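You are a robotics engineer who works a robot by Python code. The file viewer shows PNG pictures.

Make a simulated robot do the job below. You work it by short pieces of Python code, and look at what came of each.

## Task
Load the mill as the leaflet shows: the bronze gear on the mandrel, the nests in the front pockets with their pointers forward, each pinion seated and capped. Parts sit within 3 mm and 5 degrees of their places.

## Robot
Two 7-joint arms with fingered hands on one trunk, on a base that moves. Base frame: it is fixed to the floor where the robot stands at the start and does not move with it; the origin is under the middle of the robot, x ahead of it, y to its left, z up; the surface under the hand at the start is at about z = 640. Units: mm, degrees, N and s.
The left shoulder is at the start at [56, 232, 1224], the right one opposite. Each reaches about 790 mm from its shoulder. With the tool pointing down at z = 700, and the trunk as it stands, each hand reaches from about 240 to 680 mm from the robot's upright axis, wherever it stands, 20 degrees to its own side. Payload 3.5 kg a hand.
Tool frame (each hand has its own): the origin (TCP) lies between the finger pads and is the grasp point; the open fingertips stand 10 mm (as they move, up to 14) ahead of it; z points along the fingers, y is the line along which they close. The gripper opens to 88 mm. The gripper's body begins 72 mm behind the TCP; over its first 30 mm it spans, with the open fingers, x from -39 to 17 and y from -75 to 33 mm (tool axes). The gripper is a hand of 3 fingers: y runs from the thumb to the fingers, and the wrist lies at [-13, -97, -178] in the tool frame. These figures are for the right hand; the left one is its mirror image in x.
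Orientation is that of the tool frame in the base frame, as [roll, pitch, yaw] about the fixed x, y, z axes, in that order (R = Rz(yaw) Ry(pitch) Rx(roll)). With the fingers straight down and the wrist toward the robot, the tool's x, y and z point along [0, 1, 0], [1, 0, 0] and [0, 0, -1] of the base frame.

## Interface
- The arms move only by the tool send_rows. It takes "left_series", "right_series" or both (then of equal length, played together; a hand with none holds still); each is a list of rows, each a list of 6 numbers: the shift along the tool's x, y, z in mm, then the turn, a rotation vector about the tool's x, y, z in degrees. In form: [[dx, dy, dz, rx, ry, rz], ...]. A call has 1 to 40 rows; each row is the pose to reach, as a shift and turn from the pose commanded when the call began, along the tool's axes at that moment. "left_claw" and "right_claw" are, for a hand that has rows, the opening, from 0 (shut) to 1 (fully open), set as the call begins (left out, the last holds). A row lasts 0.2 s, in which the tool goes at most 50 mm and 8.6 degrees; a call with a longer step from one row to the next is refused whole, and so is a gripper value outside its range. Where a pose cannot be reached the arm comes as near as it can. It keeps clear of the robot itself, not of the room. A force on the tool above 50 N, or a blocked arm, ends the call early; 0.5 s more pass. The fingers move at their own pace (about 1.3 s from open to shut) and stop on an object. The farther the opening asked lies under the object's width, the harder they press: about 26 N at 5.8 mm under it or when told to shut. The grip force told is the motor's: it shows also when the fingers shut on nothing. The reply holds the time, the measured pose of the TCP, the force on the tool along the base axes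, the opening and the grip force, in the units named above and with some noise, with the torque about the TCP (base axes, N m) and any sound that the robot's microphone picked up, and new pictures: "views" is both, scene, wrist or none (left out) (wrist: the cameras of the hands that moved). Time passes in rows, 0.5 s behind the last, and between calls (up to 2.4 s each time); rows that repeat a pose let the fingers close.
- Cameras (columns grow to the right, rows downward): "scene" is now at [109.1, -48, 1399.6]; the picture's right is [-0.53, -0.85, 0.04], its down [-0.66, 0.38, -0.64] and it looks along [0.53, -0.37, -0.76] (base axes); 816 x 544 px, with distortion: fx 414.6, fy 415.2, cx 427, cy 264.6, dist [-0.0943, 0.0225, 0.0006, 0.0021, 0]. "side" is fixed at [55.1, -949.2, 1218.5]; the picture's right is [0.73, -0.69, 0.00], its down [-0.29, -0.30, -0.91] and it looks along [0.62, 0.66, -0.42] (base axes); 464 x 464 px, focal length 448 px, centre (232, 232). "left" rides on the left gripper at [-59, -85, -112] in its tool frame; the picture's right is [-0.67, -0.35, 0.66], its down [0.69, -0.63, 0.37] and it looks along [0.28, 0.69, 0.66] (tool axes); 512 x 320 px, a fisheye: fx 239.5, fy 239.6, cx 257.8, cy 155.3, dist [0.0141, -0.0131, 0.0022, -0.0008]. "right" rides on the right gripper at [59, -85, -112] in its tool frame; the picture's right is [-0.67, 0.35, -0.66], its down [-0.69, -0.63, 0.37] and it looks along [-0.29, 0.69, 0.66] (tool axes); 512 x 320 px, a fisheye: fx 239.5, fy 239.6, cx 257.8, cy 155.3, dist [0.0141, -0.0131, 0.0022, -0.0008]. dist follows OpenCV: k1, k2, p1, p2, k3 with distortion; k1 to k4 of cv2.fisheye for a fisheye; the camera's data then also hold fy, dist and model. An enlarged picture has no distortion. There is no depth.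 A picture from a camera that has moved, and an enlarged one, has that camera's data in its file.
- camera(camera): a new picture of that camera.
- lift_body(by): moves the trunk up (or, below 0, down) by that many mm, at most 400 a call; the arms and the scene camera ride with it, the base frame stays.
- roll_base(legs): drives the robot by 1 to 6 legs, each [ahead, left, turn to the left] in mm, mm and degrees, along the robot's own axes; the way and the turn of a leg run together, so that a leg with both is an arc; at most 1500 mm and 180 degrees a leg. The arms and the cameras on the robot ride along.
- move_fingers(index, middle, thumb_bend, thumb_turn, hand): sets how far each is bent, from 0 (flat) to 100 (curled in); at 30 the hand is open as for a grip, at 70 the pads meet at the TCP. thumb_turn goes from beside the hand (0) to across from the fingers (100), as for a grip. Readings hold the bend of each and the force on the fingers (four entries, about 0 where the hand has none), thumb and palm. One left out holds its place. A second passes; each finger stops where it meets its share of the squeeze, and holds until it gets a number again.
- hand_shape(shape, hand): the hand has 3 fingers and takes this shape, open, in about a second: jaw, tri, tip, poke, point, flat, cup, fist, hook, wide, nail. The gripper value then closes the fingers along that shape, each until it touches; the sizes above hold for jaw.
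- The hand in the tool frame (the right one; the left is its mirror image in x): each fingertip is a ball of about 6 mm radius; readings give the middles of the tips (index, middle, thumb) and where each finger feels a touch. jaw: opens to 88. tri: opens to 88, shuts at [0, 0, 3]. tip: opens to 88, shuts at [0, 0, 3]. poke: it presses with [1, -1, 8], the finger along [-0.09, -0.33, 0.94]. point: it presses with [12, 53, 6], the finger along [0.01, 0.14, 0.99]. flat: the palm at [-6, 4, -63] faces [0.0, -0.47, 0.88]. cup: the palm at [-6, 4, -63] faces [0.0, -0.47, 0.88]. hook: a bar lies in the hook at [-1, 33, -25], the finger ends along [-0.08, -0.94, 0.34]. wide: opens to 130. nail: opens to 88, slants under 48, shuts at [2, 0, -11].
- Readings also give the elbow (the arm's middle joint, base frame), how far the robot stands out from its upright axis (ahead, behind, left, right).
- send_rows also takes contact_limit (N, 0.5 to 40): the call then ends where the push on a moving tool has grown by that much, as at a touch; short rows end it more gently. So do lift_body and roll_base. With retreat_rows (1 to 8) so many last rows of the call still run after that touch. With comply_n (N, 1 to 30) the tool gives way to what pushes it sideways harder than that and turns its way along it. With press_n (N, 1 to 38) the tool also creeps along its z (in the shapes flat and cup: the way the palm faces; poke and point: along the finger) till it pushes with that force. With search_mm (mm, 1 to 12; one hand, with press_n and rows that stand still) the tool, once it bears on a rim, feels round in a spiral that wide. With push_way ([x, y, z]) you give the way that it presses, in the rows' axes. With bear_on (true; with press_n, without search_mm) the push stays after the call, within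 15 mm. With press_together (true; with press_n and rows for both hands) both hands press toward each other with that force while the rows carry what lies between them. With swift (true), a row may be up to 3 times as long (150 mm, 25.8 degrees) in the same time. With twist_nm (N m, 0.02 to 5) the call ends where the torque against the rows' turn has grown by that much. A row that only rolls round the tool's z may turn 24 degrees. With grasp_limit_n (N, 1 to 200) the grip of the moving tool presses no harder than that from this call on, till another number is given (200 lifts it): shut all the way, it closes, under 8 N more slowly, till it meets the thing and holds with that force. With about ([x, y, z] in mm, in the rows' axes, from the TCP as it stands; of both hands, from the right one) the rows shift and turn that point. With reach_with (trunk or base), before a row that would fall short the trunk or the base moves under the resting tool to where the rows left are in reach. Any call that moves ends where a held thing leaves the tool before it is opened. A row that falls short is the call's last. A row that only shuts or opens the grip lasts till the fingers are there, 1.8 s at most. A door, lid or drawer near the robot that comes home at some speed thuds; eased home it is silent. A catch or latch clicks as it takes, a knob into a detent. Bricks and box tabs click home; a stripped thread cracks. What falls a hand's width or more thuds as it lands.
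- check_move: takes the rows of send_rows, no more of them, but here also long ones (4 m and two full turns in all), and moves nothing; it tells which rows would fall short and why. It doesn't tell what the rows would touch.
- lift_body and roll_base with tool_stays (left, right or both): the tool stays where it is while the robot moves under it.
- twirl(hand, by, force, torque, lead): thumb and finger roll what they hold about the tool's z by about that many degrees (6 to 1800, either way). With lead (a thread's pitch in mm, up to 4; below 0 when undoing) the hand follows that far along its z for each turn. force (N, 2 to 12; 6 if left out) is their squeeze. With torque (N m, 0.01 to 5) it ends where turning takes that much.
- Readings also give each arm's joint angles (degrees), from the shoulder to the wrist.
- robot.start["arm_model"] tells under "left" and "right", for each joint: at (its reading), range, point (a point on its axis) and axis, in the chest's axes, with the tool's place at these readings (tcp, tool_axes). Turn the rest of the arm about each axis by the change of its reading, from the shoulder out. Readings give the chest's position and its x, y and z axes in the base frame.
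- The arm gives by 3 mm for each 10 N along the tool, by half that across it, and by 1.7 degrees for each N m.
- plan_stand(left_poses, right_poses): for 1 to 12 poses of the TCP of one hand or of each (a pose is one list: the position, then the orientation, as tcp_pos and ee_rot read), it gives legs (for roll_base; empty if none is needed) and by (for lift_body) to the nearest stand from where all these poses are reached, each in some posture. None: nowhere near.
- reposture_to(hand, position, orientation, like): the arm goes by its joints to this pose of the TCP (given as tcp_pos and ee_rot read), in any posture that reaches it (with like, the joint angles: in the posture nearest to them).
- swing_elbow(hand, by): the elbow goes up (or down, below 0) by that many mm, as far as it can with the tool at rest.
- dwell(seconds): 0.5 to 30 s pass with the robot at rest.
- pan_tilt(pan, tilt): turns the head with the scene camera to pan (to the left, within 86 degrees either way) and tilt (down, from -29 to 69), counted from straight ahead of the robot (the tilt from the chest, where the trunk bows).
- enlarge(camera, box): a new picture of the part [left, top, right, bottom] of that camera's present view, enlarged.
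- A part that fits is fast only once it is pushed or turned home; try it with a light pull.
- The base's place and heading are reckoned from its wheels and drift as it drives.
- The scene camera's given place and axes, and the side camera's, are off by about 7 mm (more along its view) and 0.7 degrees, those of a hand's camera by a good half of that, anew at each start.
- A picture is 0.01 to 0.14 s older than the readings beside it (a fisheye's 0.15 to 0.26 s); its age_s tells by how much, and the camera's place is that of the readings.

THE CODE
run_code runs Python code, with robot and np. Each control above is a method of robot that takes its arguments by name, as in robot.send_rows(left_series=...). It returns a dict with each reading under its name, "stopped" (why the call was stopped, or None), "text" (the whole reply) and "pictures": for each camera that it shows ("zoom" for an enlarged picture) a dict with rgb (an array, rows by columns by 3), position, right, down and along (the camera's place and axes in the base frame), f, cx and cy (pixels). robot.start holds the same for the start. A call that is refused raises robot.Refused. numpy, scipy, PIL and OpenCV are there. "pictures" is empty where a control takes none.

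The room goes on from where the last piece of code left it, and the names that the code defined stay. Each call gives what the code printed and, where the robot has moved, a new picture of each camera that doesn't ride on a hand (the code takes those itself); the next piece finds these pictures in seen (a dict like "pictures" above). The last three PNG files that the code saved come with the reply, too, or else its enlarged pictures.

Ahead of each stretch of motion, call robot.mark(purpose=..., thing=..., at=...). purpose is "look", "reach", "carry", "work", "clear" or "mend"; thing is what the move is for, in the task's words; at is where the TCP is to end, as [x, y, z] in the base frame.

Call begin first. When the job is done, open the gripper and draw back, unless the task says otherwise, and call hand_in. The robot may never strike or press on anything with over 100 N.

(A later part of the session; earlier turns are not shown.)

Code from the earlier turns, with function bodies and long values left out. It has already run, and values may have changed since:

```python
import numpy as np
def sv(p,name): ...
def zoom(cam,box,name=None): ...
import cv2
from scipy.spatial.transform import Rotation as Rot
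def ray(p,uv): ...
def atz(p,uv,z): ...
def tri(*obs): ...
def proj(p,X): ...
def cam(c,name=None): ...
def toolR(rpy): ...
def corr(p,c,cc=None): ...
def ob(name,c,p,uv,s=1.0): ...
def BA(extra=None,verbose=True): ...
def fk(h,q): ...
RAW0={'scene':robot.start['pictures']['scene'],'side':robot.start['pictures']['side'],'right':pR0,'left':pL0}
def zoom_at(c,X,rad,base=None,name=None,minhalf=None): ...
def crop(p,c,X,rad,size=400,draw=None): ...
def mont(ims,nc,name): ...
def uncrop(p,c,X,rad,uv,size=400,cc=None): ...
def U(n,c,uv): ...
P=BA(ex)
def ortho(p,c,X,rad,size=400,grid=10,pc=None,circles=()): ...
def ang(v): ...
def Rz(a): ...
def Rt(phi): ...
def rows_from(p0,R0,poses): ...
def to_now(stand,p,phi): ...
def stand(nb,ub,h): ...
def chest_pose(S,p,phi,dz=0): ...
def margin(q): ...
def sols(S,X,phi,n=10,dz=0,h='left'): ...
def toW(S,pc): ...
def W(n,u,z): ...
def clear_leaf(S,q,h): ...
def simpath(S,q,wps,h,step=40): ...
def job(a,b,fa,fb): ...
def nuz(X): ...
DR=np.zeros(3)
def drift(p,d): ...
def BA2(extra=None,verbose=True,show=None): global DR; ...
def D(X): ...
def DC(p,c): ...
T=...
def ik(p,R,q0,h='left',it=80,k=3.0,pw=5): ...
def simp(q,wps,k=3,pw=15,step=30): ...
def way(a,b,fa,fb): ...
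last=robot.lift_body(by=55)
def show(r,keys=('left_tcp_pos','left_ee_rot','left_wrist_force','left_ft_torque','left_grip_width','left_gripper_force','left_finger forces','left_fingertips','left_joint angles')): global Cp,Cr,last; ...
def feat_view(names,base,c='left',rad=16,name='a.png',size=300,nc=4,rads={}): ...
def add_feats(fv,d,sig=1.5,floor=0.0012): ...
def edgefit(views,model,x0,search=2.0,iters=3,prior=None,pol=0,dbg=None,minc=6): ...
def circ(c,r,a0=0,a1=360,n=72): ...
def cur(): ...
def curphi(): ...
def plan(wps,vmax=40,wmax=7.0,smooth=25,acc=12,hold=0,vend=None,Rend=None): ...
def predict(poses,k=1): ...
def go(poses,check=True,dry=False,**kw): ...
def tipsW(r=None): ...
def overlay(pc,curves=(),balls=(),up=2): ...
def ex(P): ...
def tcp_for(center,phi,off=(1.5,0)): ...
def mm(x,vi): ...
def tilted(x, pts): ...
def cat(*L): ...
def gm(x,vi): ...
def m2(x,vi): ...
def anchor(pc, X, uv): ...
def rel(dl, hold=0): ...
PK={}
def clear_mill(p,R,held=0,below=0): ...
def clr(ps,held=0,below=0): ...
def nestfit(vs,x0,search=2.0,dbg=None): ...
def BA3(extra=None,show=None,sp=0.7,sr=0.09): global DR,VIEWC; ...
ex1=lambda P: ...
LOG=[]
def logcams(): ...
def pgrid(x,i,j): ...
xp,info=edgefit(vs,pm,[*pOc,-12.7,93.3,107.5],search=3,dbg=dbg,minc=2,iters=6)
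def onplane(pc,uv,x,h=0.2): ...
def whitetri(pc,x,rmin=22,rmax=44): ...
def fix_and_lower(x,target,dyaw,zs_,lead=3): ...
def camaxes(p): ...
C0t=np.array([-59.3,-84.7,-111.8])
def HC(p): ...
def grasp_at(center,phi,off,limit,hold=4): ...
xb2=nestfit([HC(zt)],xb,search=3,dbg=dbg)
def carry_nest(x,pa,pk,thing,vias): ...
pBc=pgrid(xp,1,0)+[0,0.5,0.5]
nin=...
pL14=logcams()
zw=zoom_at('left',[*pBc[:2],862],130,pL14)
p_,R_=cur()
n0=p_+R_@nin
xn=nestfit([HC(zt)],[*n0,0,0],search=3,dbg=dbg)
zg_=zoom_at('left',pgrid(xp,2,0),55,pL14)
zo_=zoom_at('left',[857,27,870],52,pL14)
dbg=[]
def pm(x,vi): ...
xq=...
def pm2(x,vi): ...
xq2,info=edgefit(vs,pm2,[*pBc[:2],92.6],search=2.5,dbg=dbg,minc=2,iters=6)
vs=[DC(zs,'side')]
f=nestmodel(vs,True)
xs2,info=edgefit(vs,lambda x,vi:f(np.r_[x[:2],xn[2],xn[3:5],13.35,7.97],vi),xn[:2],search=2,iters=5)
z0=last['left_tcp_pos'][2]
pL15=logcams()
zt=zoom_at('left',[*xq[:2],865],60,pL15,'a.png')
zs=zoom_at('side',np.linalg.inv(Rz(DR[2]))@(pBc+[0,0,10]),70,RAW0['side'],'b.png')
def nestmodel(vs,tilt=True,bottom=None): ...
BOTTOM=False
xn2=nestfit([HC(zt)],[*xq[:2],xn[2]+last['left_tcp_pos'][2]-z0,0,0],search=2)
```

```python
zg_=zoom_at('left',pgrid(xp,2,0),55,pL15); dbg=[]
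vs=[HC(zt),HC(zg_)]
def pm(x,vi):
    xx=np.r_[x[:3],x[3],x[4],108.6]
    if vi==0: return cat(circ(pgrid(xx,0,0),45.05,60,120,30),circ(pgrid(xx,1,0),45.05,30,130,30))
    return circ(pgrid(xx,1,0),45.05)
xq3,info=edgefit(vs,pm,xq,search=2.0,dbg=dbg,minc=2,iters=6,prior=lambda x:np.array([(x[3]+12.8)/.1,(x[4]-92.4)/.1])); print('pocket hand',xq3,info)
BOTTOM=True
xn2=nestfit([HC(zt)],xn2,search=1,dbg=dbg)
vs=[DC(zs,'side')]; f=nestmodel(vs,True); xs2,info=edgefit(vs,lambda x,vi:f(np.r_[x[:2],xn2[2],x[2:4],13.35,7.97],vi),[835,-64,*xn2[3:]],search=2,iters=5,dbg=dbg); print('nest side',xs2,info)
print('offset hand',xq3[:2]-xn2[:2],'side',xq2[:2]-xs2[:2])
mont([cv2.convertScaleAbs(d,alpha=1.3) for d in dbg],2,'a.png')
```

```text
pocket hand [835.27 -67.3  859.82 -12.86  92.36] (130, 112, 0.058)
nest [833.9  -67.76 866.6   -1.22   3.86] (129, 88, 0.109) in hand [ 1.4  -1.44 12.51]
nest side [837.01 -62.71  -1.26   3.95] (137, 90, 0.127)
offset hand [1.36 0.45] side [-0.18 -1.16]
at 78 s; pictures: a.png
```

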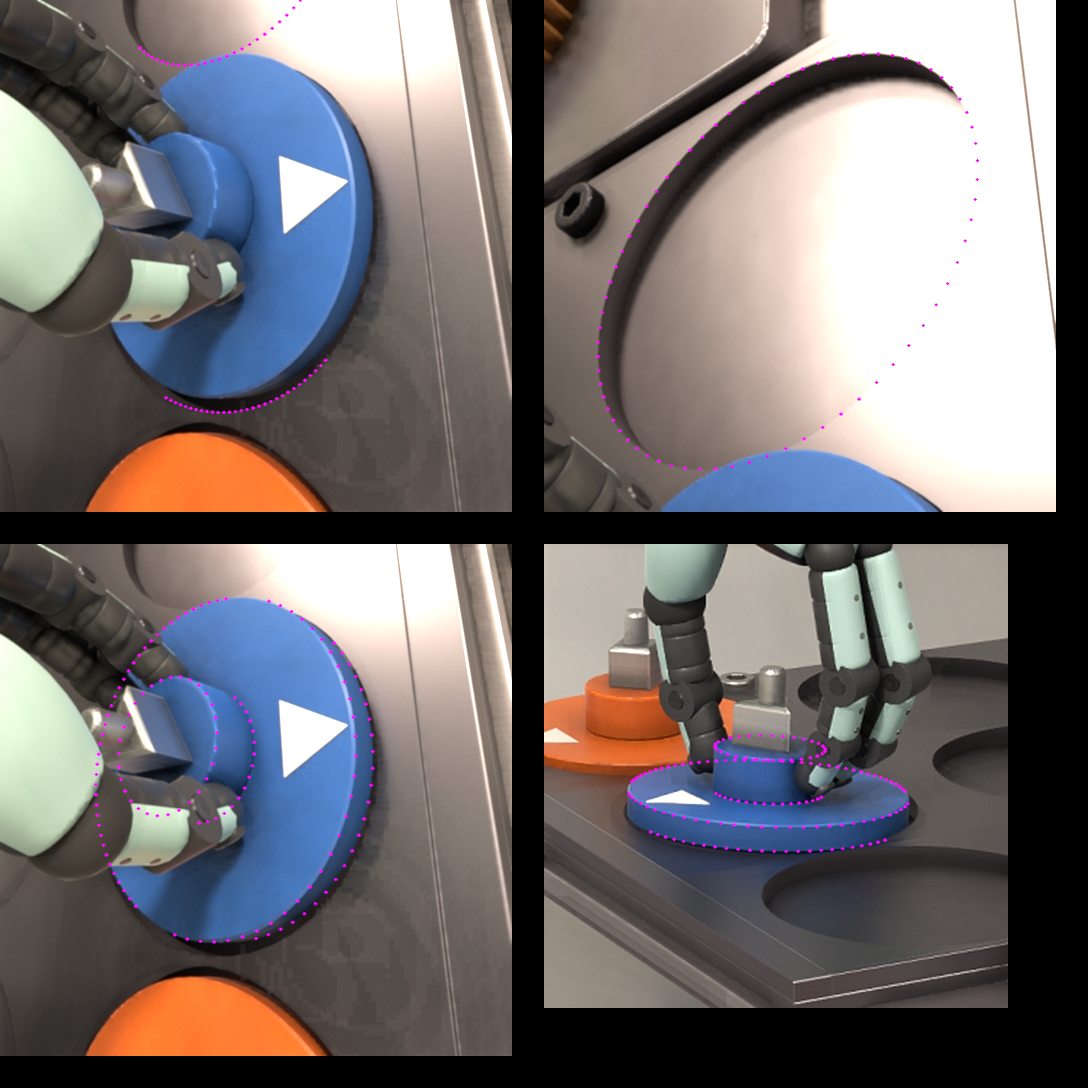

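```python
robot.mark(purpose='mend',thing='blue nest off the pocket rim',at=[835.0,-69.0,876.0])
p0,R0=cur(); x=xn2; sh=np.array([1.9,0.7,0]); rv=np.radians([-x[3],-x[4],0])*0.8+np.radians([0,0,-0.8]); cb=x[:3]-[0,0,8]
ps=[]
for s,t,z in ((.6,0,-.4),(1,0,-.4),(1,.4,0.3),(1,.8,1.2),(1,1,2.2),(1,1,3.5),(1,1,5),(1,1,6.5),(1,1,8)):
    Ri=Rot.from_rotvec(rv*t).as_matrix(); ps.append((cb+sh*s-[0,0,z]+Ri@(p0-cb),Ri@R0))
z0=last['left_tcp_pos'][2]
r=go(ps,contact_limit=6)
pL16=logcams(); zt=zoom_at('left',[*xq[:2],865],60,pL16,'a.png'); zs=zoom_at('side',np.linalg.inv(Rz(DR[2]))@(pBc+[0,0,10]),70,RAW0['side'],'b.png')
BOTTOM=False
xn3=nestfit([HC(zt)],[*xq[:2],xn2[2]+last['left_tcp_pos'][2]-z0,0,0],search=2); print(whitetri(HC(zt),xn3))
```

```text
t 80.0 stopped stopped in row 9 (left hand): the force on the tool changed by as much as was asked; the commanded pose now lies on the row's line, as far along as the tool got tcp_pos [834.0, -68.2, 875.5] | ee_rot [179.8, -3.9, 18.9] | wrist_force [0.9, 1.4, 0.2] | ft_torque [0.0, 0.01, -0.01] | grip_width 23.5 | gripper_force 16.2 | finger forces [9.7, 6.7, 0.1, 0.0, 15.7, 0.0] | fingertips [[-5.3, 16.1, 3.3], [9.1, 15.0, 2.1], [-0.1, -23.8, 2.3]] | joint angles [-47.7, 30.5, 69.2, 61.0, 111.2, -73.1, -49.4]
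  elbow [ 496.9   177.96 1112.  ] leaf 142 chest [102.7, -24.1, 1258.5] base [97.3, -44.6, -103.6]
  * left_touch [[-3.5, 12.5, 2.8], [7.9, 11.7, 3.1], [-0.1, -19.7, 3.4]]
  * left joints allow a turn about the tool's z of [40.0, -200.0]
  * stopped in row 9 (left hand) the force on the tool changed by as much as was asked; the commanded pose now lies on the row's line, as far along as the tool got
nest [835.12 -66.1  863.19  -0.2   -0.21] (104, 80, 0.075) in hand [ 0.9  -1.67 12.39]
[(46, np.float64(-43.42), np.float64(-48.32), np.float64(38.0)), (161, np.float64(169.49), np.float64(169.45), np.float64(41.7))]
at 80 s; pictures: scene, side, a.png, b.png
```

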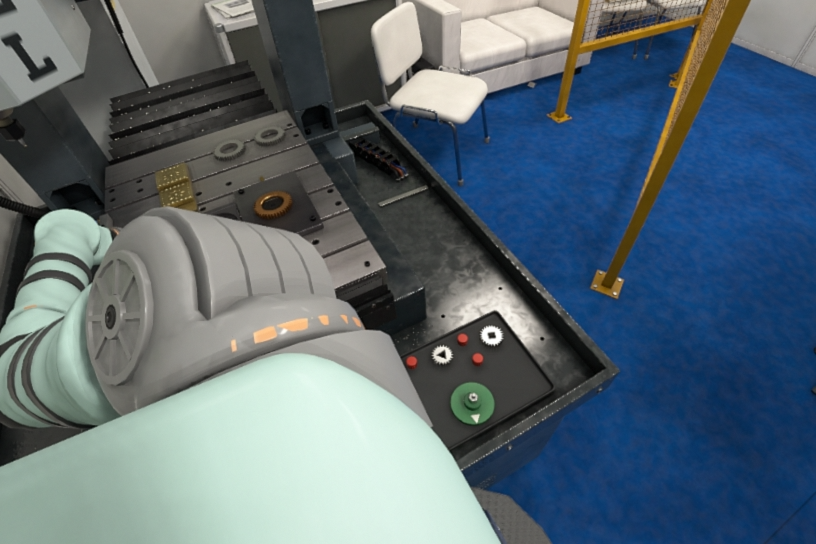

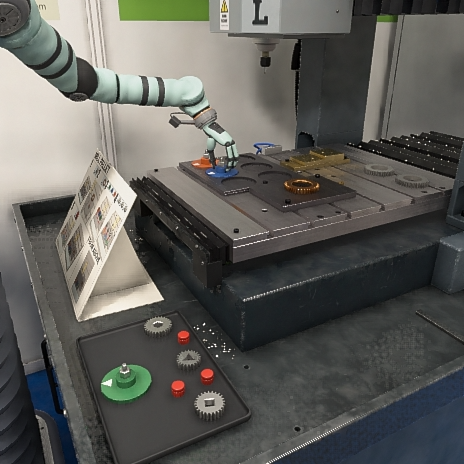

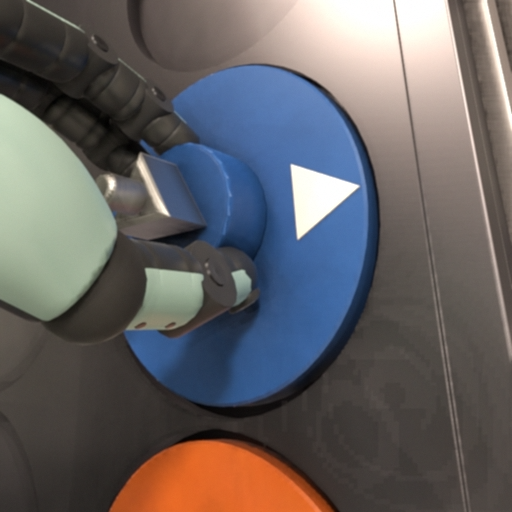

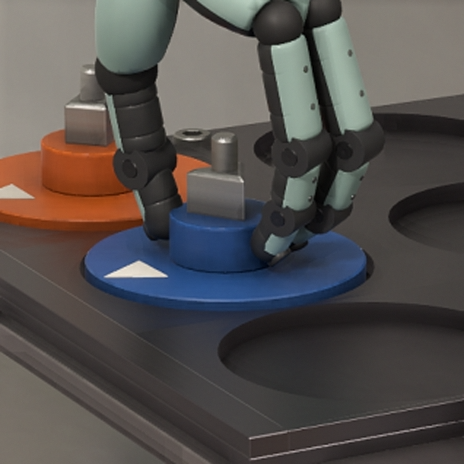

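```python
robot.mark(purpose='carry',thing='blue nest pointer forward',at=[834.0,-68.2,875.5])
def yaw_about(c,d,n=2,dz=0):
    p0,R0=cur(); c=np.array(c); return [(c+Rz(d*(i+1)/n)@(p0-c)+[0,0,dz],Rz(d*(i+1)/n)@R0) for i in range(n)]
r=go(yaw_about(xn3[:3],-2.4),check=False)
robot.mark(purpose='clear',thing='blue nest',at=[834.0,-68.2,935.0])
r=robot.send_rows(left_series=[[0]*6],left_claw=0.6); show(r)
pL17=logcams(); zt=zoom_at('left',[*xq[:2],865],60,pL17,'a.png')
xB=nestfit([HC(zt)],xn3,search=2); print(whitetri(HC(zt),xB))
p_,R_=cur(); f0=curphi(); fa=-42
hov=tcp_for(T['G'],fa,(2,-1))+[0,0,44]
ps=plan([(p_+[0,0,68],f0),(W(760,-110,935),-58),(W(610,-305,900),-48),(W(460,-300,770),fa),(hov,fa)],smooth=22,hold=2)
print(len(ps),predict(ps)); print(clr(ps)); print(np.array([p-p_ for p,R in ps[:5]]).round())
go(ps,dry=True)
```

```text
t 80.6 stopped None tcp_pos [834.1, -68.1, 875.6] | ee_rot [179.8, -3.5, 16.8] | wrist_force [0.7, 0.5, 0.5] | ft_torque [0.02, 0.05, 0.02] | grip_width 23.6 | gripper_force 15.2 | finger forces [9.9, 6.5, 0.1, 0.0, 15.1, 0.1] | fingertips [[-5.3, 16.1, 3.3], [9.1, 15.0, 2.1], [-0.6, -23.9, 3.0]] | joint angles [-47.4, 31.3, 69.5, 59.3, 112.8, -75.1, -51.6]
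  elbow [ 498.73  174.89 1112.8 ] leaf 143 chest [103.1, -24.4, 1258.5] base [97.3, -44.6, -103.6]
  * left_touch [[-3.6, 13.3, 3.1], [8.1, 10.9, 3.0], [-1.4, -19.8, 2.7]]
  * left joints allow a turn about the tool's z of [30.0, -200.0]
t 82.0 stopped None tcp_pos [833.8, -69.2, 874.8] | ee_rot [179.9, -3.7, 16.6] | wrist_force [0.3, -0.1, 0.6] | ft_torque [0.02, 0.0, -0.04] | grip_width 53.7 | gripper_force 0.0 | finger forces [0.0, 0.0, 0.1, 0.0, 0.0, 0.0] | fingertips [[-4.1, 32.3, 4.3], [10.0, 32.4, 4.5], [0.8, -33.4, 3.7]] | joint angles [-47.3, 31.3, 69.5, 59.1, 112.8, -75.1, -51.9]
  elbow [ 497.78  173.65 1109.1 ] leaf 142 chest [102.8, -24.3, 1258.5] base [97.3, -44.6, -103.6]
  * left_mean force [0.03, -0.04, 0.16]
  * right_mean force [0.1, 0.06, 0.13]
  * left joints allow a turn about the tool's z of [30.0, -200.0]
nest [835.12 -67.23 863.28  -0.04  -0.19] (104, 77, 0.099) in hand [ 1.08 -1.53 11.61]
[(40, np.float64(-45.39), np.float64(-50.07), np.float64(38.2)), (159, np.float64(168.42), np.float64(168.35), np.float64(41.7))]
27 pred err 0.0 margin 12 leaf 60 q [-19.   3.  -7. 100. -12. -78.  96.] elbow [360.  43. 967.]
[  7.  24.  51.  68.  55.  50.  49.  49.  51.  57.  65.  59.  56.  50.  49.  62.  80.  81.  86. 102. 118. 127. 133. 137. 138. 138. 138.]
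[[ -0.  -0.   6.]
 [ -0.  -0.  22.]
 [ -2.  -3.  50.]
 [-17. -29.  66.]
 [-36. -63.  66.]]
27 rows; every row is in reach pred err 0.0 margin 12 leaf 60 q [-19.   3.  -7. 100. -12. -78.  96.] elbow [360.  43. 967.]
at 82 s; pictures: scene, side, a.png
```

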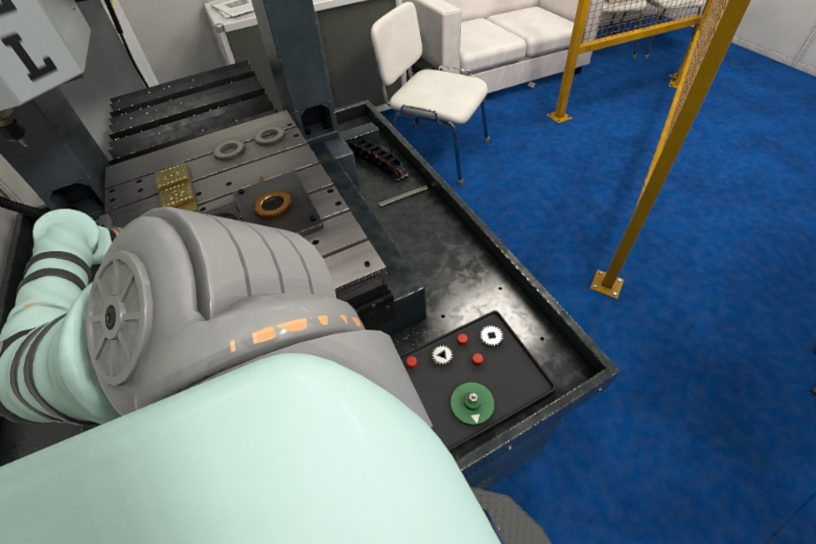

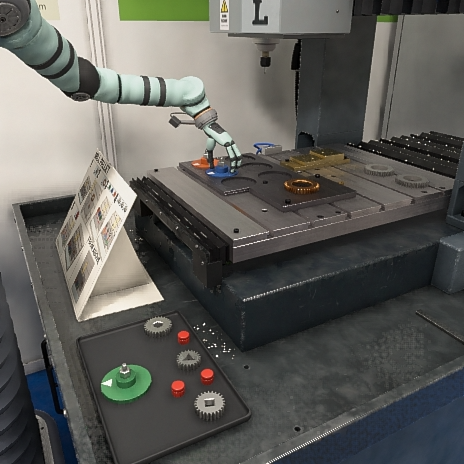

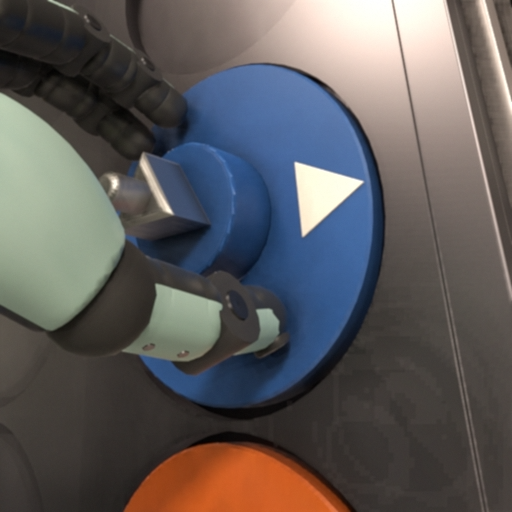

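```python
robot.mark(purpose='reach',thing='green nest',at=[float(x) for x in hov-[0,0,44]])
r=go(ps)
pL18=logcams(); sv(pL18,'b.png'); zt=zoom_at('left',[*T['G'][:2],662],50,pL18)
BOTTOM=True
dbg=[]; xg_=nestfit([HC(zt)],[*T['G'][:2],652.8,0,0],search=3,dbg=dbg); print(whitetri(HC(zt),xg_))
BOTTOM=False
zsb=zoom_at('side',np.linalg.inv(Rz(DR[2]))@(pBc+[0,0,15]),60,RAW0['side'],'c.png')
xs=nestfit([DC(zsb,'side')],[837,-64,864,0,0],search=2,dbg=dbg); print(whitetri(DC(zsb,'side'),xs)); mont(dbg,2,'a.png')
```

```text
t 88.1 stopped None tcp_pos [351.0, -376.1, 707.0] | ee_rot [179.9, -0.4, 47.7] | wrist_force [-0.8, -0.2, -0.8] | ft_torque [-0.02, 0.02, 0.01] | grip_width 54.3 | gripper_force 0.0 | finger forces [0.0, 0.0, 0.0, 0.0, 0.0, 0.1] | fingertips [[-4.1, 32.3, 4.3], [10.0, 32.4, 4.5], [0.8, -33.4, 3.7]] | joint angles [-18.4, 12.6, -14.8, 100.8, -6.2, -83.5, 107.4]
  elbow [400.83  38.58 975.  ] leaf 101 chest [100.5, -27.7, 1257.5] base [97.3, -44.6, -103.6]
  * left_mean force [0.02, -0.12, -0.25]
  * right_mean force [0.05, -0.05, 0.35]
  * left joints allow a turn about the tool's z of [350.0, -40.0]
nest [ 354.64 -375.94  651.51   -0.17   -0.18] (132, 116, 0.046) in hand [ 2.18  2.49 55.51]
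[(48, np.float64(-7.26), np.float64(-6.25), np.float64(35.4)), (157, np.float64(146.22), np.float64(146.2), np.float64(41.7)), (61, np.float64(43.07), np.float64(43.07), np.float64(44.0))]
nest [836.7  -63.55 863.81   0.1   -0.22] (115, 93, 0.083) in hand [ 559.13  149.15 -152.65]
[(168, np.float64(168.47), np.float64(168.71), np.float64(41.8))]
at 88 s; pictures: scene, side, b.png, c.png, a.png
```

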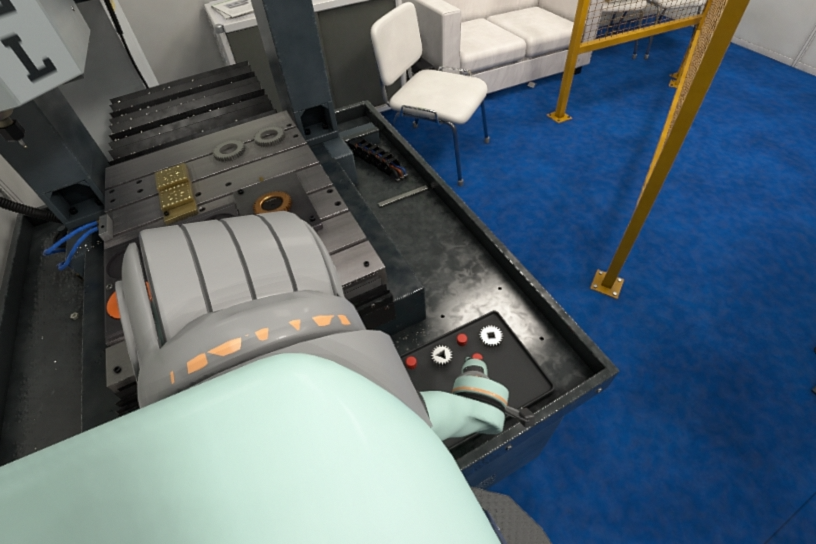

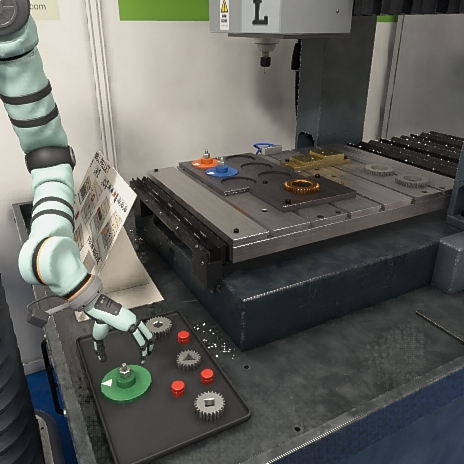

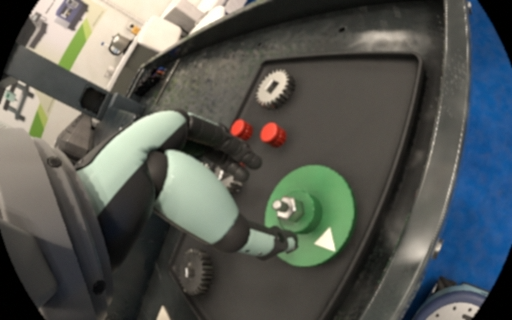

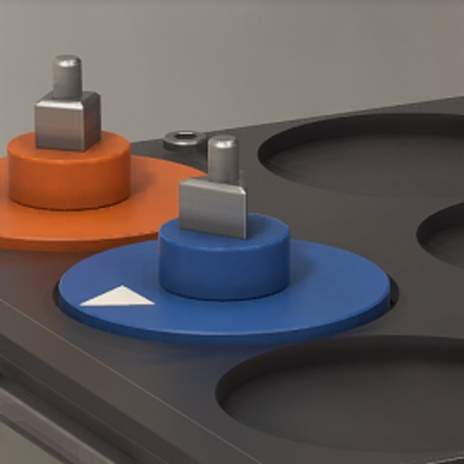

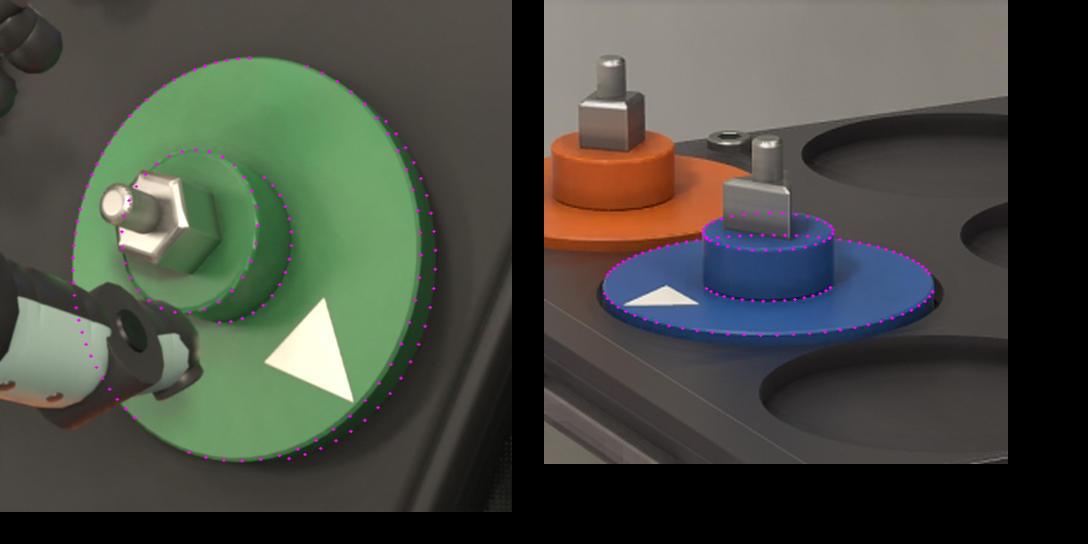

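```python
r=grasp_at([*xg_[:2],xg_[2]+11.8],-42,(2.0,-0.8),16,hold=6)
assert r['left_gripper_force']>10
pL19=logcams(); zt=zoom_at('left',[*T['G'][:2],658],52,pL19)
BOTTOM=True
xg2=nestfit([HC(zt)],xg_,search=3); w=whitetri(HC(zt),xg2); print(w)
pa=[a[2] for a in w if abs(a[2]-146)<8 and 41<a[3]<42.6][0]
pGc=np.array([815.5,-155.5,860.8])
nin=carry_nest(xg2,pa,pGc,'green nest to the right front pocket',[(W(480,-310,790),.15),(W(615,-300,910),.45),(W(770,-100,925),.85)])
pL20=logcams(); sv(pL20,'b.png'); zt=zoom_at('left',[*pGc[:2],870],66,pL20); zs=zoom_at('side',np.linalg.inv(Rz(DR[2]))@(pGc+[0,0,15]),70,RAW0['side'])
dbg=[]; p_,R_=cur(); n0=p_+R_@nin
xn=nestfit([HC(zt)],[*n0,0,0],search=3,dbg=dbg); print(whitetri(HC(zt),xn))
vs=[DC(zs,'side')]; f=nestmodel(vs,True); xs2,info=edgefit(vs,lambda x,vi:f(np.r_[x[:2],xn[2],x[2:4],13.35,7.97],vi),[*xn[:2],*xn[3:]],search=3,iters=6,dbg=dbg); print('nest side',xs2,info)
mont([cv2.convertScaleAbs(d,alpha=1.4) for d in dbg],2,'a.png')
```

```text
t 90.7 stopped None tcp_pos [354.2, -377.2, 662.5] | ee_rot [179.8, 0.1, 47.7] | wrist_force [0.3, 0.3, 0.5] | ft_torque [-0.02, -0.03, -0.01] | grip_width 54.3 | gripper_force 0.1 | finger forces [0.1, 1.1, 0.0, 0.0, 0.0, 0.1] | fingertips [[-4.1, 32.3, 4.3], [10.0, 32.4, 4.5], [0.8, -33.4, 3.7]] | joint angles [-15.3, 12.9, -16.1, 89.5, -10.9, -75.0, 110.9]
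  elbow [402.6   24.93 969.9 ] leaf 95 chest [100.5, -27.6, 1257.5] base [97.3, -44.6, -103.6]
  * left_touch [None, [7.3, 32.6, 10.2], None]
  * left joints allow a turn about the tool's z of [350.0, -50.0]
t 92.6 stopped None tcp_pos [354.0, -377.1, 662.5] | ee_rot [179.8, 0.1, 47.8] | wrist_force [-0.4, -0.4, 0.3] | ft_torque [0.02, 0.02, -0.04] | grip_width 23.4 | gripper_force 16.0 | finger forces [9.2, 5.7, 0.0, 0.0, 16.5, 0.0] | fingertips [[-5.6, 15.8, 3.0], [11.0, 15.5, 3.7], [-0.2, -22.9, 2.9]] | joint angles [-15.3, 12.9, -16.1, 89.5, -10.8, -75.0, 110.9]
  elbow [402.6   24.93 969.9 ] leaf 96 chest [100.4, -27.6, 1257.5] base [97.3, -44.6, -103.6]
  * left_mean force [-0.02, -0.16, 0.72]
  * left_touch [[-5.4, 12.7, 3.8], [8.5, 11.7, 2.8], [-0.5, -20.0, 3.5]]
  * right_mean force [0.25, -0.06, -0.03]
  * left joints allow a turn about the tool's z of [350.0, -50.0]
nest [ 353.94 -376.19  651.8    -0.11   -0.33] (127, 99, 0.066) in hand [ 0.65 -0.7  10.7 ]
[(47, np.float64(6.34), np.float64(5.06), np.float64(36.6)), (144, np.float64(147.04), np.float64(146.47), np.float64(41.7))]
25 pred err 0.0 margin 19 leaf 60 q [-44.  24.  61.  93.  56. -67.  41.] elbow [ 473.  169. 1076.]
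[138. 137. 135. 124. 106.  84.  60.  41.  26.  37.  42.  44.  46.  48.  46.  36.  25.  23.  21.  17.   5.   3.   4.   4.   4.]
t 98.3 stopped None tcp_pos [817.7, -154.9, 888.5] | ee_rot [-179.8, -0.1, 68.7] | wrist_force [0.4, -0.4, -2.0] | ft_torque [-0.01, -0.03, -0.02] | grip_width 23.1 | gripper_force 16.1 | finger forces [9.2, 6.0, 0.1, 0.1, 14.9, 0.0] | fingertips [[-5.0, 16.0, 4.0], [11.0, 15.5, 3.7], [-0.2, -22.9, 2.9]] | joint angles [-45.9, 25.7, 59.4, 92.3, 56.9, -65.0, 42.9]
  elbow [ 477.15  173.27 1084.8 ] leaf 126 chest [102.5, -26.8, 1257.4] base [97.3, -44.6, -103.6]
  * left_mean force [-0.11, 0.13, -2.06]
  * left_touch [[-3.9, 12.5, 3.5], [8.0, 11.6, 2.8], [0.3, -18.8, 2.7]]
  * right_mean force [0.05, 0.21, -0.25]
  * left joints allow a turn about the tool's z of [100.0, -140.0]
nest [ 817.   -154.01  877.38   -0.55    0.43] (126, 90, 0.089) in hand [ 0.56 -0.93 11.13]
[(140, np.float64(169.88), np.float64(169.03), np.float64(41.6)), (76, np.float64(87.88), None, np.float64(29.0))]
nest side [ 816.22 -153.26   -0.46    0.39] (137, 100, 0.132)
at 98 s; pictures: scene, side, b.png, a.png
```

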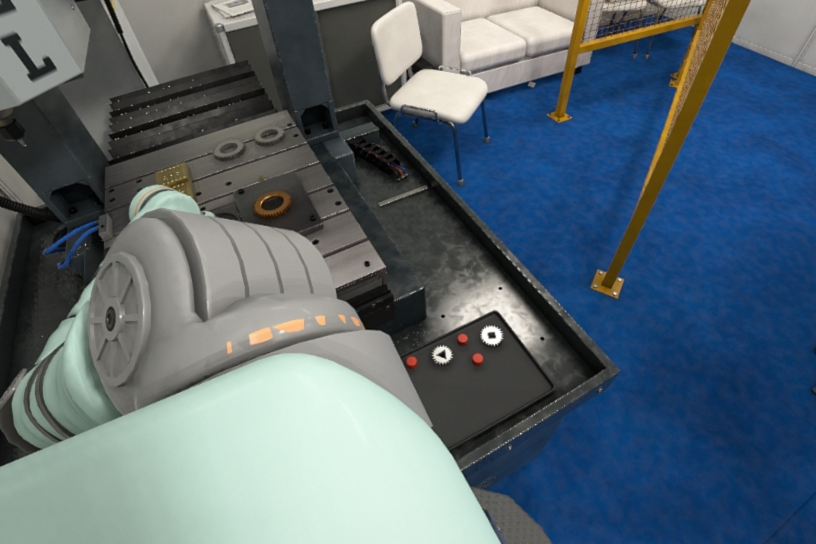

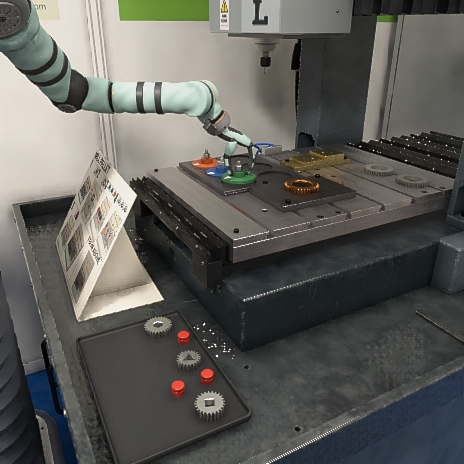

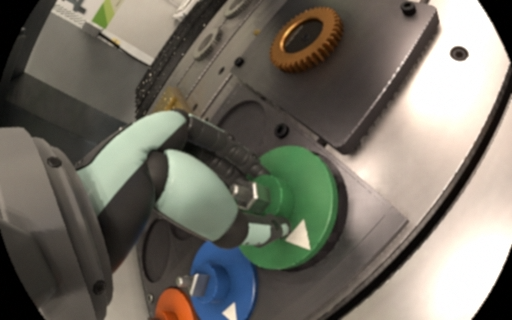

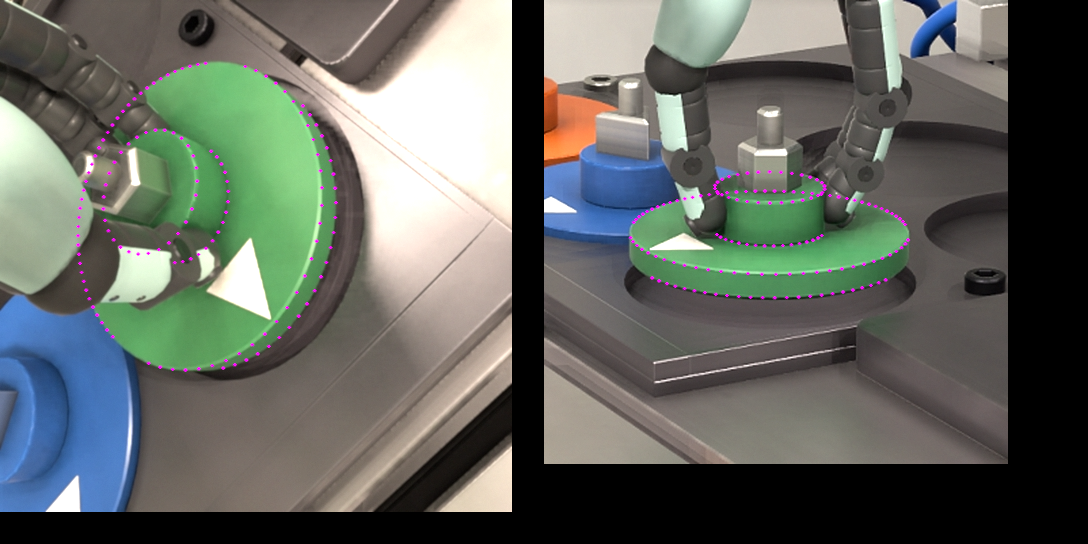

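```python
dbg=[]; vs=[HC(zt),DC(zs,'side')]
def pm(x,vi):
    if vi==0: return circ(x[:3],45.05,130,290,60)
    return circ(x[:3],45.05,100,345,60)
xq,info=edgefit(vs,pm,pGc,search=2.5,dbg=dbg,minc=2,iters=6); print('pocket joint',xq,info)
xqh,info=edgefit(vs[:1],pm,xq,search=1,minc=2,iters=4); print('pocket hand',xqh,info)
xqs,info=edgefit(vs[1:],lambda x,vi:pm(np.r_[x,xqh[2]],1),xq[:2],search=1,minc=2,iters=4); print('pocket side',xqs,info)
xnj=nestfit(vs,xn,search=1)
print('offset joint',xq[:2]-xnj[:2],'hand',xqh[:2]-xn[:2],'side',xqs-xs2[:2])
mont([cv2.convertScaleAbs(d,alpha=1.4) for d in dbg],2,'a.png')
```

```text
pocket joint [ 815.99 -154.89  861.28] (117, 84, 0.11)
pocket hand [ 815.93 -154.96  861.52] (59, 53, 0.061)
pocket side [ 815.26 -154.89] (59, 50, 0.081)
nest [ 816.99 -153.96  877.41   -0.71    0.17] (261, 146, 0.174) in hand [ 0.6  -0.96 11.09]
offset joint [-1.01 -0.93] hand [-1.07 -0.95] side [-0.96 -1.63]
at 98 s; pictures: a.png
```

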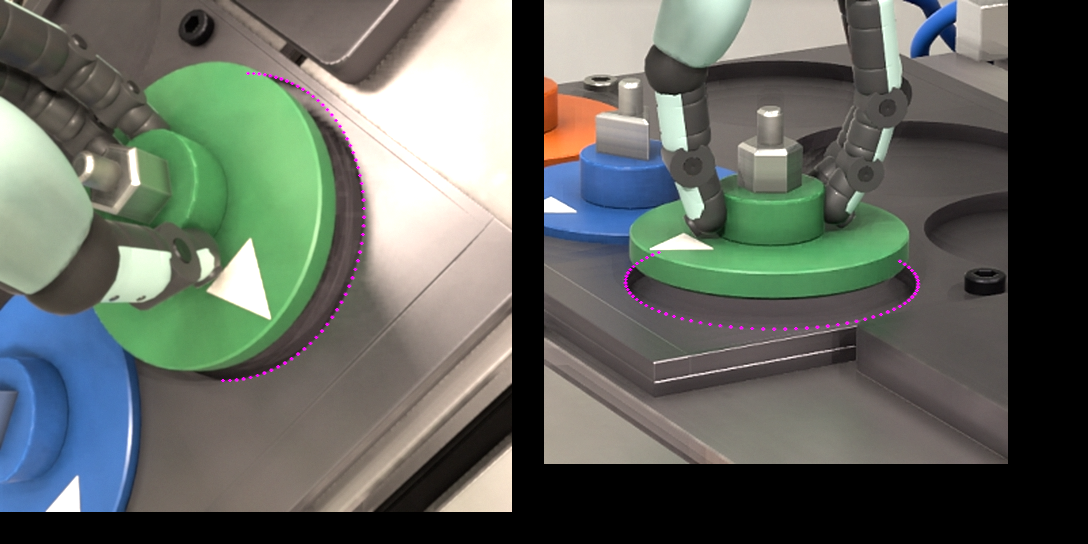

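```python
z0=last['left_tcp_pos'][2]
r=go(fix_and_lower(xn,xn[:2]+[-1.0,-1.05],167.2-169.0,[1,2.5,4.5,7,9.5,12,14,16,18,20]),contact_limit=5)
pL21=logcams(); zt=zoom_at('left',[*xq[:2],865],60,pL21,'a.png'); zs=zoom_at('side',np.linalg.inv(Rz(DR[2]))@(pGc+[0,0,10]),70,RAW0['side'],'b.png')
BOTTOM=False
xn2=nestfit([HC(zt)],[*xq[:2],xn[2]+last['left_tcp_pos'][2]-z0,0,0],search=2); print(whitetri(HC(zt),xn2))
```

```text
t 100.3 stopped stopped in row 7 (left hand): the force on the tool changed by as much as was asked; the commanded pose now lies on the row's line, as far along as the tool got tcp_pos [815.3, -157.0, 880.3] | ee_rot [-179.9, -0.3, 67.0] | wrist_force [0.8, -0.5, -0.2] | ft_torque [0.01, 0.02, 0.03] | grip_width 22.4 | gripper_force 15.9 | finger forces [10.6, 7.2, 0.0, 0.0, 16.4, 0.1] | fingertips [[-5.8, 16.5, 3.3], [10.3, 15.1, 3.7], [-1.5, -22.9, 2.4]] | joint angles [-45.5, 25.5, 58.4, 91.2, 56.8, -62.9, 40.2]
  elbow [ 476.54  174.15 1085.2 ] leaf 122 chest [102.4, -26.5, 1257.4] base [97.3, -44.6, -103.6]
  * left_touch [[-3.9, 14.4, 3.3], [7.9, 11.8, 3.9], [-0.8, -18.5, 2.8]]
  * left joints allow a turn about the tool's z of [100.0, -140.0]
  * stopped in row 7 (left hand) the force on the tool changed by as much as was asked; the commanded pose now lies on the row's line, as far along as the tool got
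nest [ 814.68 -156.81  869.33   -1.89    1.85] (95, 68, 0.114) in hand [-0.12 -0.63 10.97]
[(136, np.float64(170.1), np.float64(169.03), np.float64(41.8))]
at 100 s; pictures: scene, side, a.png, b.png
```

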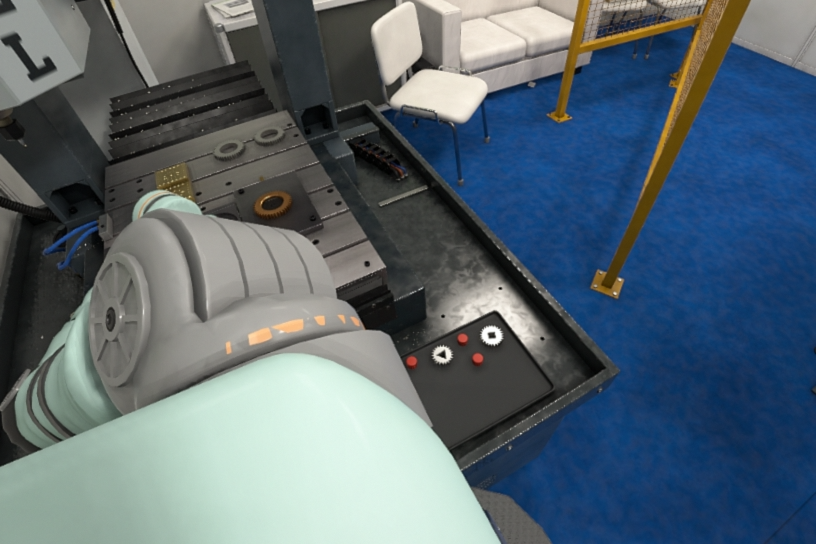

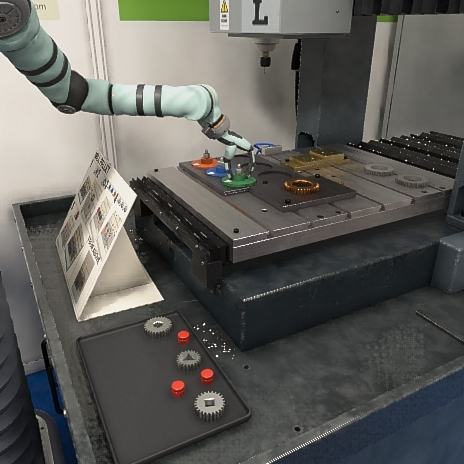

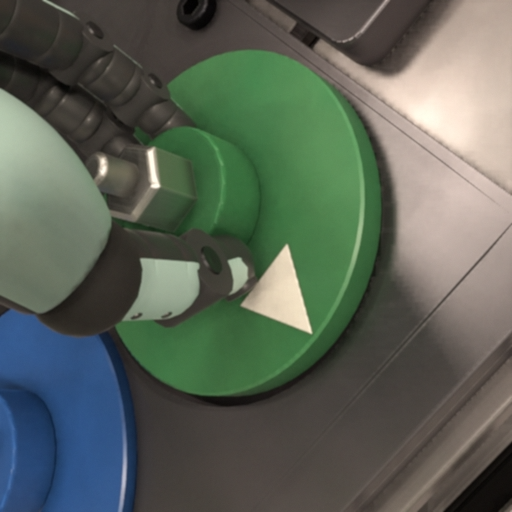

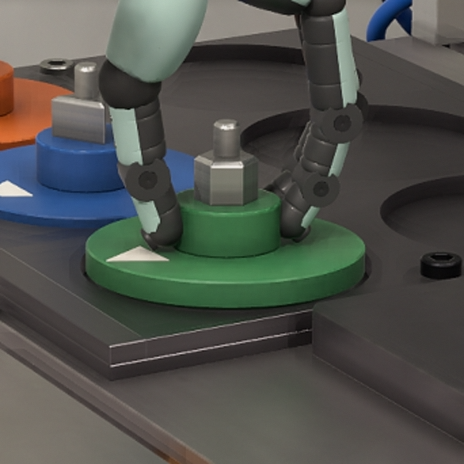

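```python
dbg=[]; vs=[HC(zt),DC(zs,'side')]; BOTTOM=True
xn2=nestfit(vs[:1],xn2,search=1.5,dbg=dbg)
f=nestmodel(vs[1:],True); xs3,info=edgefit(vs[1:],lambda x,vi:f(np.r_[x[:2],xn2[2],x[2:4],13.35,7.97],vi),[*xn2[:2],*xn2[3:]],search=2,iters=6,dbg=dbg); print('nest side',xs3,info,'moved',xs3[:2]-xs2[:2])
# pallet screw as a fixed mark in both hand views
def screwfit(pc,X):
    return edgefit([pc],lambda x,vi:cat(circ([*x,X[2]-.4],5.0,ang(pc['position']-X)+100,ang(pc['position']-X)+260,24),circ([*x,X[2]-5],5.0,ang(pc['position']-X)-70,ang(pc['position']-X)+70,20)),X[:2],search=2,iters=5,minc=3,dbg=dbg)
zsp=zoom_at('left',P['sP'],14,pL21); print('screw now',screwfit(HC(zsp),P['sP']),'rel. pocket in the adjustment',P['sP'][:2]-PK['pG'][:2])
def pm(x,vi): return circ([*x,861.4],45.05,75,125,40)
print('rim',edgefit(vs[:1],pm,xq[:2],search=1.5,dbg=dbg,minc=2,iters=4,prior=lambda x:(x-xq[:2])/1.0))
mont([cv2.convertScaleAbs(d,alpha=1.4) for d in dbg],2,'a.png')
for l in LOG[-3:]: print(l[0],(l[2]['position']-toolR(l[1])@C0t).round(1))
```

```text
nest [ 814.75 -156.78  869.31   -1.86    1.73] (118, 86, 0.083) in hand [-0.07 -0.58 10.99]
nest side [ 813.11 -156.89   -1.98    1.92] (132, 89, 0.11) moved [-3.11 -3.62]
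screw now (array([ 859.75, -204.75]), (41, 32, 0.121)) rel. pocket in the adjustment [ 42.82 -49.8 ]
rim (array([ 815.85, -155.77]), (39, 22, 0.157))
[354.0, -377.1, 662.5] [ 353.9 -376.   663.5]
[817.7, -154.9, 888.5] [ 816.9 -155.1  887.8]
[815.3, -157.0, 880.3] [ 815.1 -156.5  878.5]
at 100 s; pictures: a.png
```

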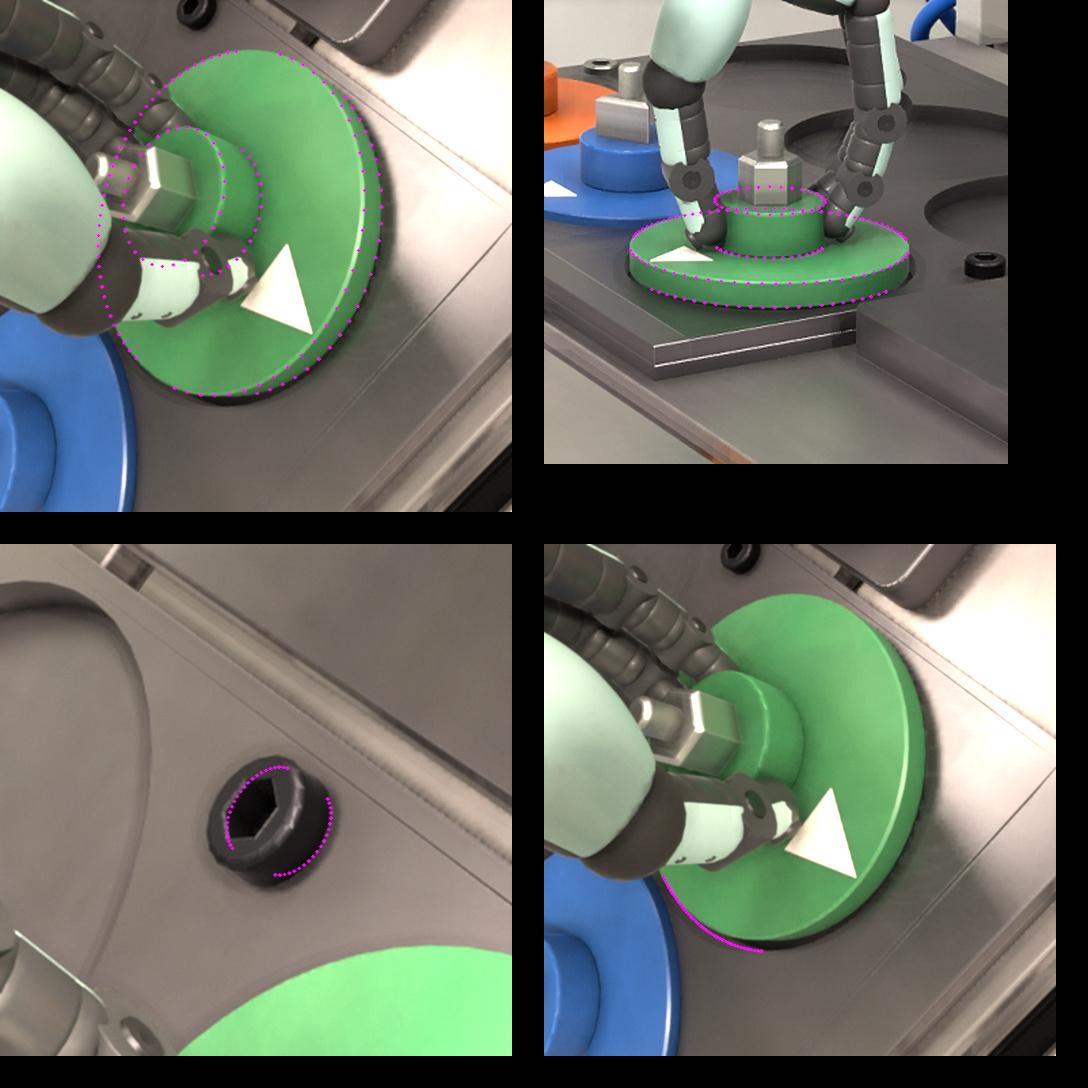

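```python
robot.mark(purpose='mend',thing='green nest off the pocket rim',at=[816.5,-155.5,874.5])
p0,R0=cur(); x=xn2; sh=np.array([1.3,1.5,0]); rv=np.radians([-x[3],-x[4],0])*0.8+np.radians([0,0,-2.0]); cb=x[:3]-[0,0,8]
ps=[]
for s,t,z in ((.6,0,-.4),(1,0,-.4),(1,.4,0.3),(1,.8,1.2),(1,1,2.5),(1,1,4),(1,1,5.5),(1,1,7),(1,1,8.5),(1,1,10)):
    Ri=Rot.from_rotvec(rv*t).as_matrix(); ps.append((cb+sh*s-[0,0,z]+Ri@(p0-cb),Ri@R0))
z0=last['left_tcp_pos'][2]
r=go(ps,contact_limit=6)
pL22=logcams(); zt=zoom_at('left',[*xq[:2],865],60,pL22,'a.png'); zs=zoom_at('side',np.linalg.inv(Rz(DR[2]))@(pGc+[0,0,10]),70,RAW0['side'],'b.png')
BOTTOM=False
xn3=nestfit([HC(zt)],[*xq[:2],xn2[2]+last['left_tcp_pos'][2]-z0,0,0],search=2); print(whitetri(HC(zt),xn3))
```

```text
t 102.7 stopped stopped in row 10 (left hand): the force on the tool changed by as much as was asked; the commanded pose now lies on the row's line, as far along as the tool got tcp_pos [816.3, -156.7, 874.8] | ee_rot [179.4, -2.5, 65.1] | wrist_force [1.0, 0.5, -0.1] | ft_torque [0.01, 0.0, 0.01] | grip_width 22.8 | gripper_force 15.7 | finger forces [10.3, 8.0, 0.1, 0.0, 16.1, 0.0] | fingertips [[-6.2, 15.5, 3.4], [10.3, 15.1, 3.7], [0.4, -22.7, 1.7]] | joint angles [-45.4, 25.3, 57.5, 91.1, 54.7, -61.3, 38.1]
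  elbow [ 473.7   171.76 1087.3 ] leaf 119 chest [102.3, -26.7, 1257.4] base [97.3, -44.6, -103.6]
  * left_touch [[-3.8, 13.4, 2.7], [7.7, 12.0, 3.4], [0.5, -19.2, 1.9]]
  * left joints allow a turn about the tool's z of [100.0, -140.0]
  * stopped in row 10 (left hand) the force on the tool changed by as much as was asked; the commanded pose now lies on the row's line, as far along as the tool got
nest [ 815.84 -155.75  864.19    0.09   -0.21] (104, 77, 0.094) in hand [ 0.21 -0.93 10.62]
[(144, np.float64(166.39), np.float64(165.75), np.float64(41.7))]
at 103 s; pictures: scene, side, a.png, b.png
```

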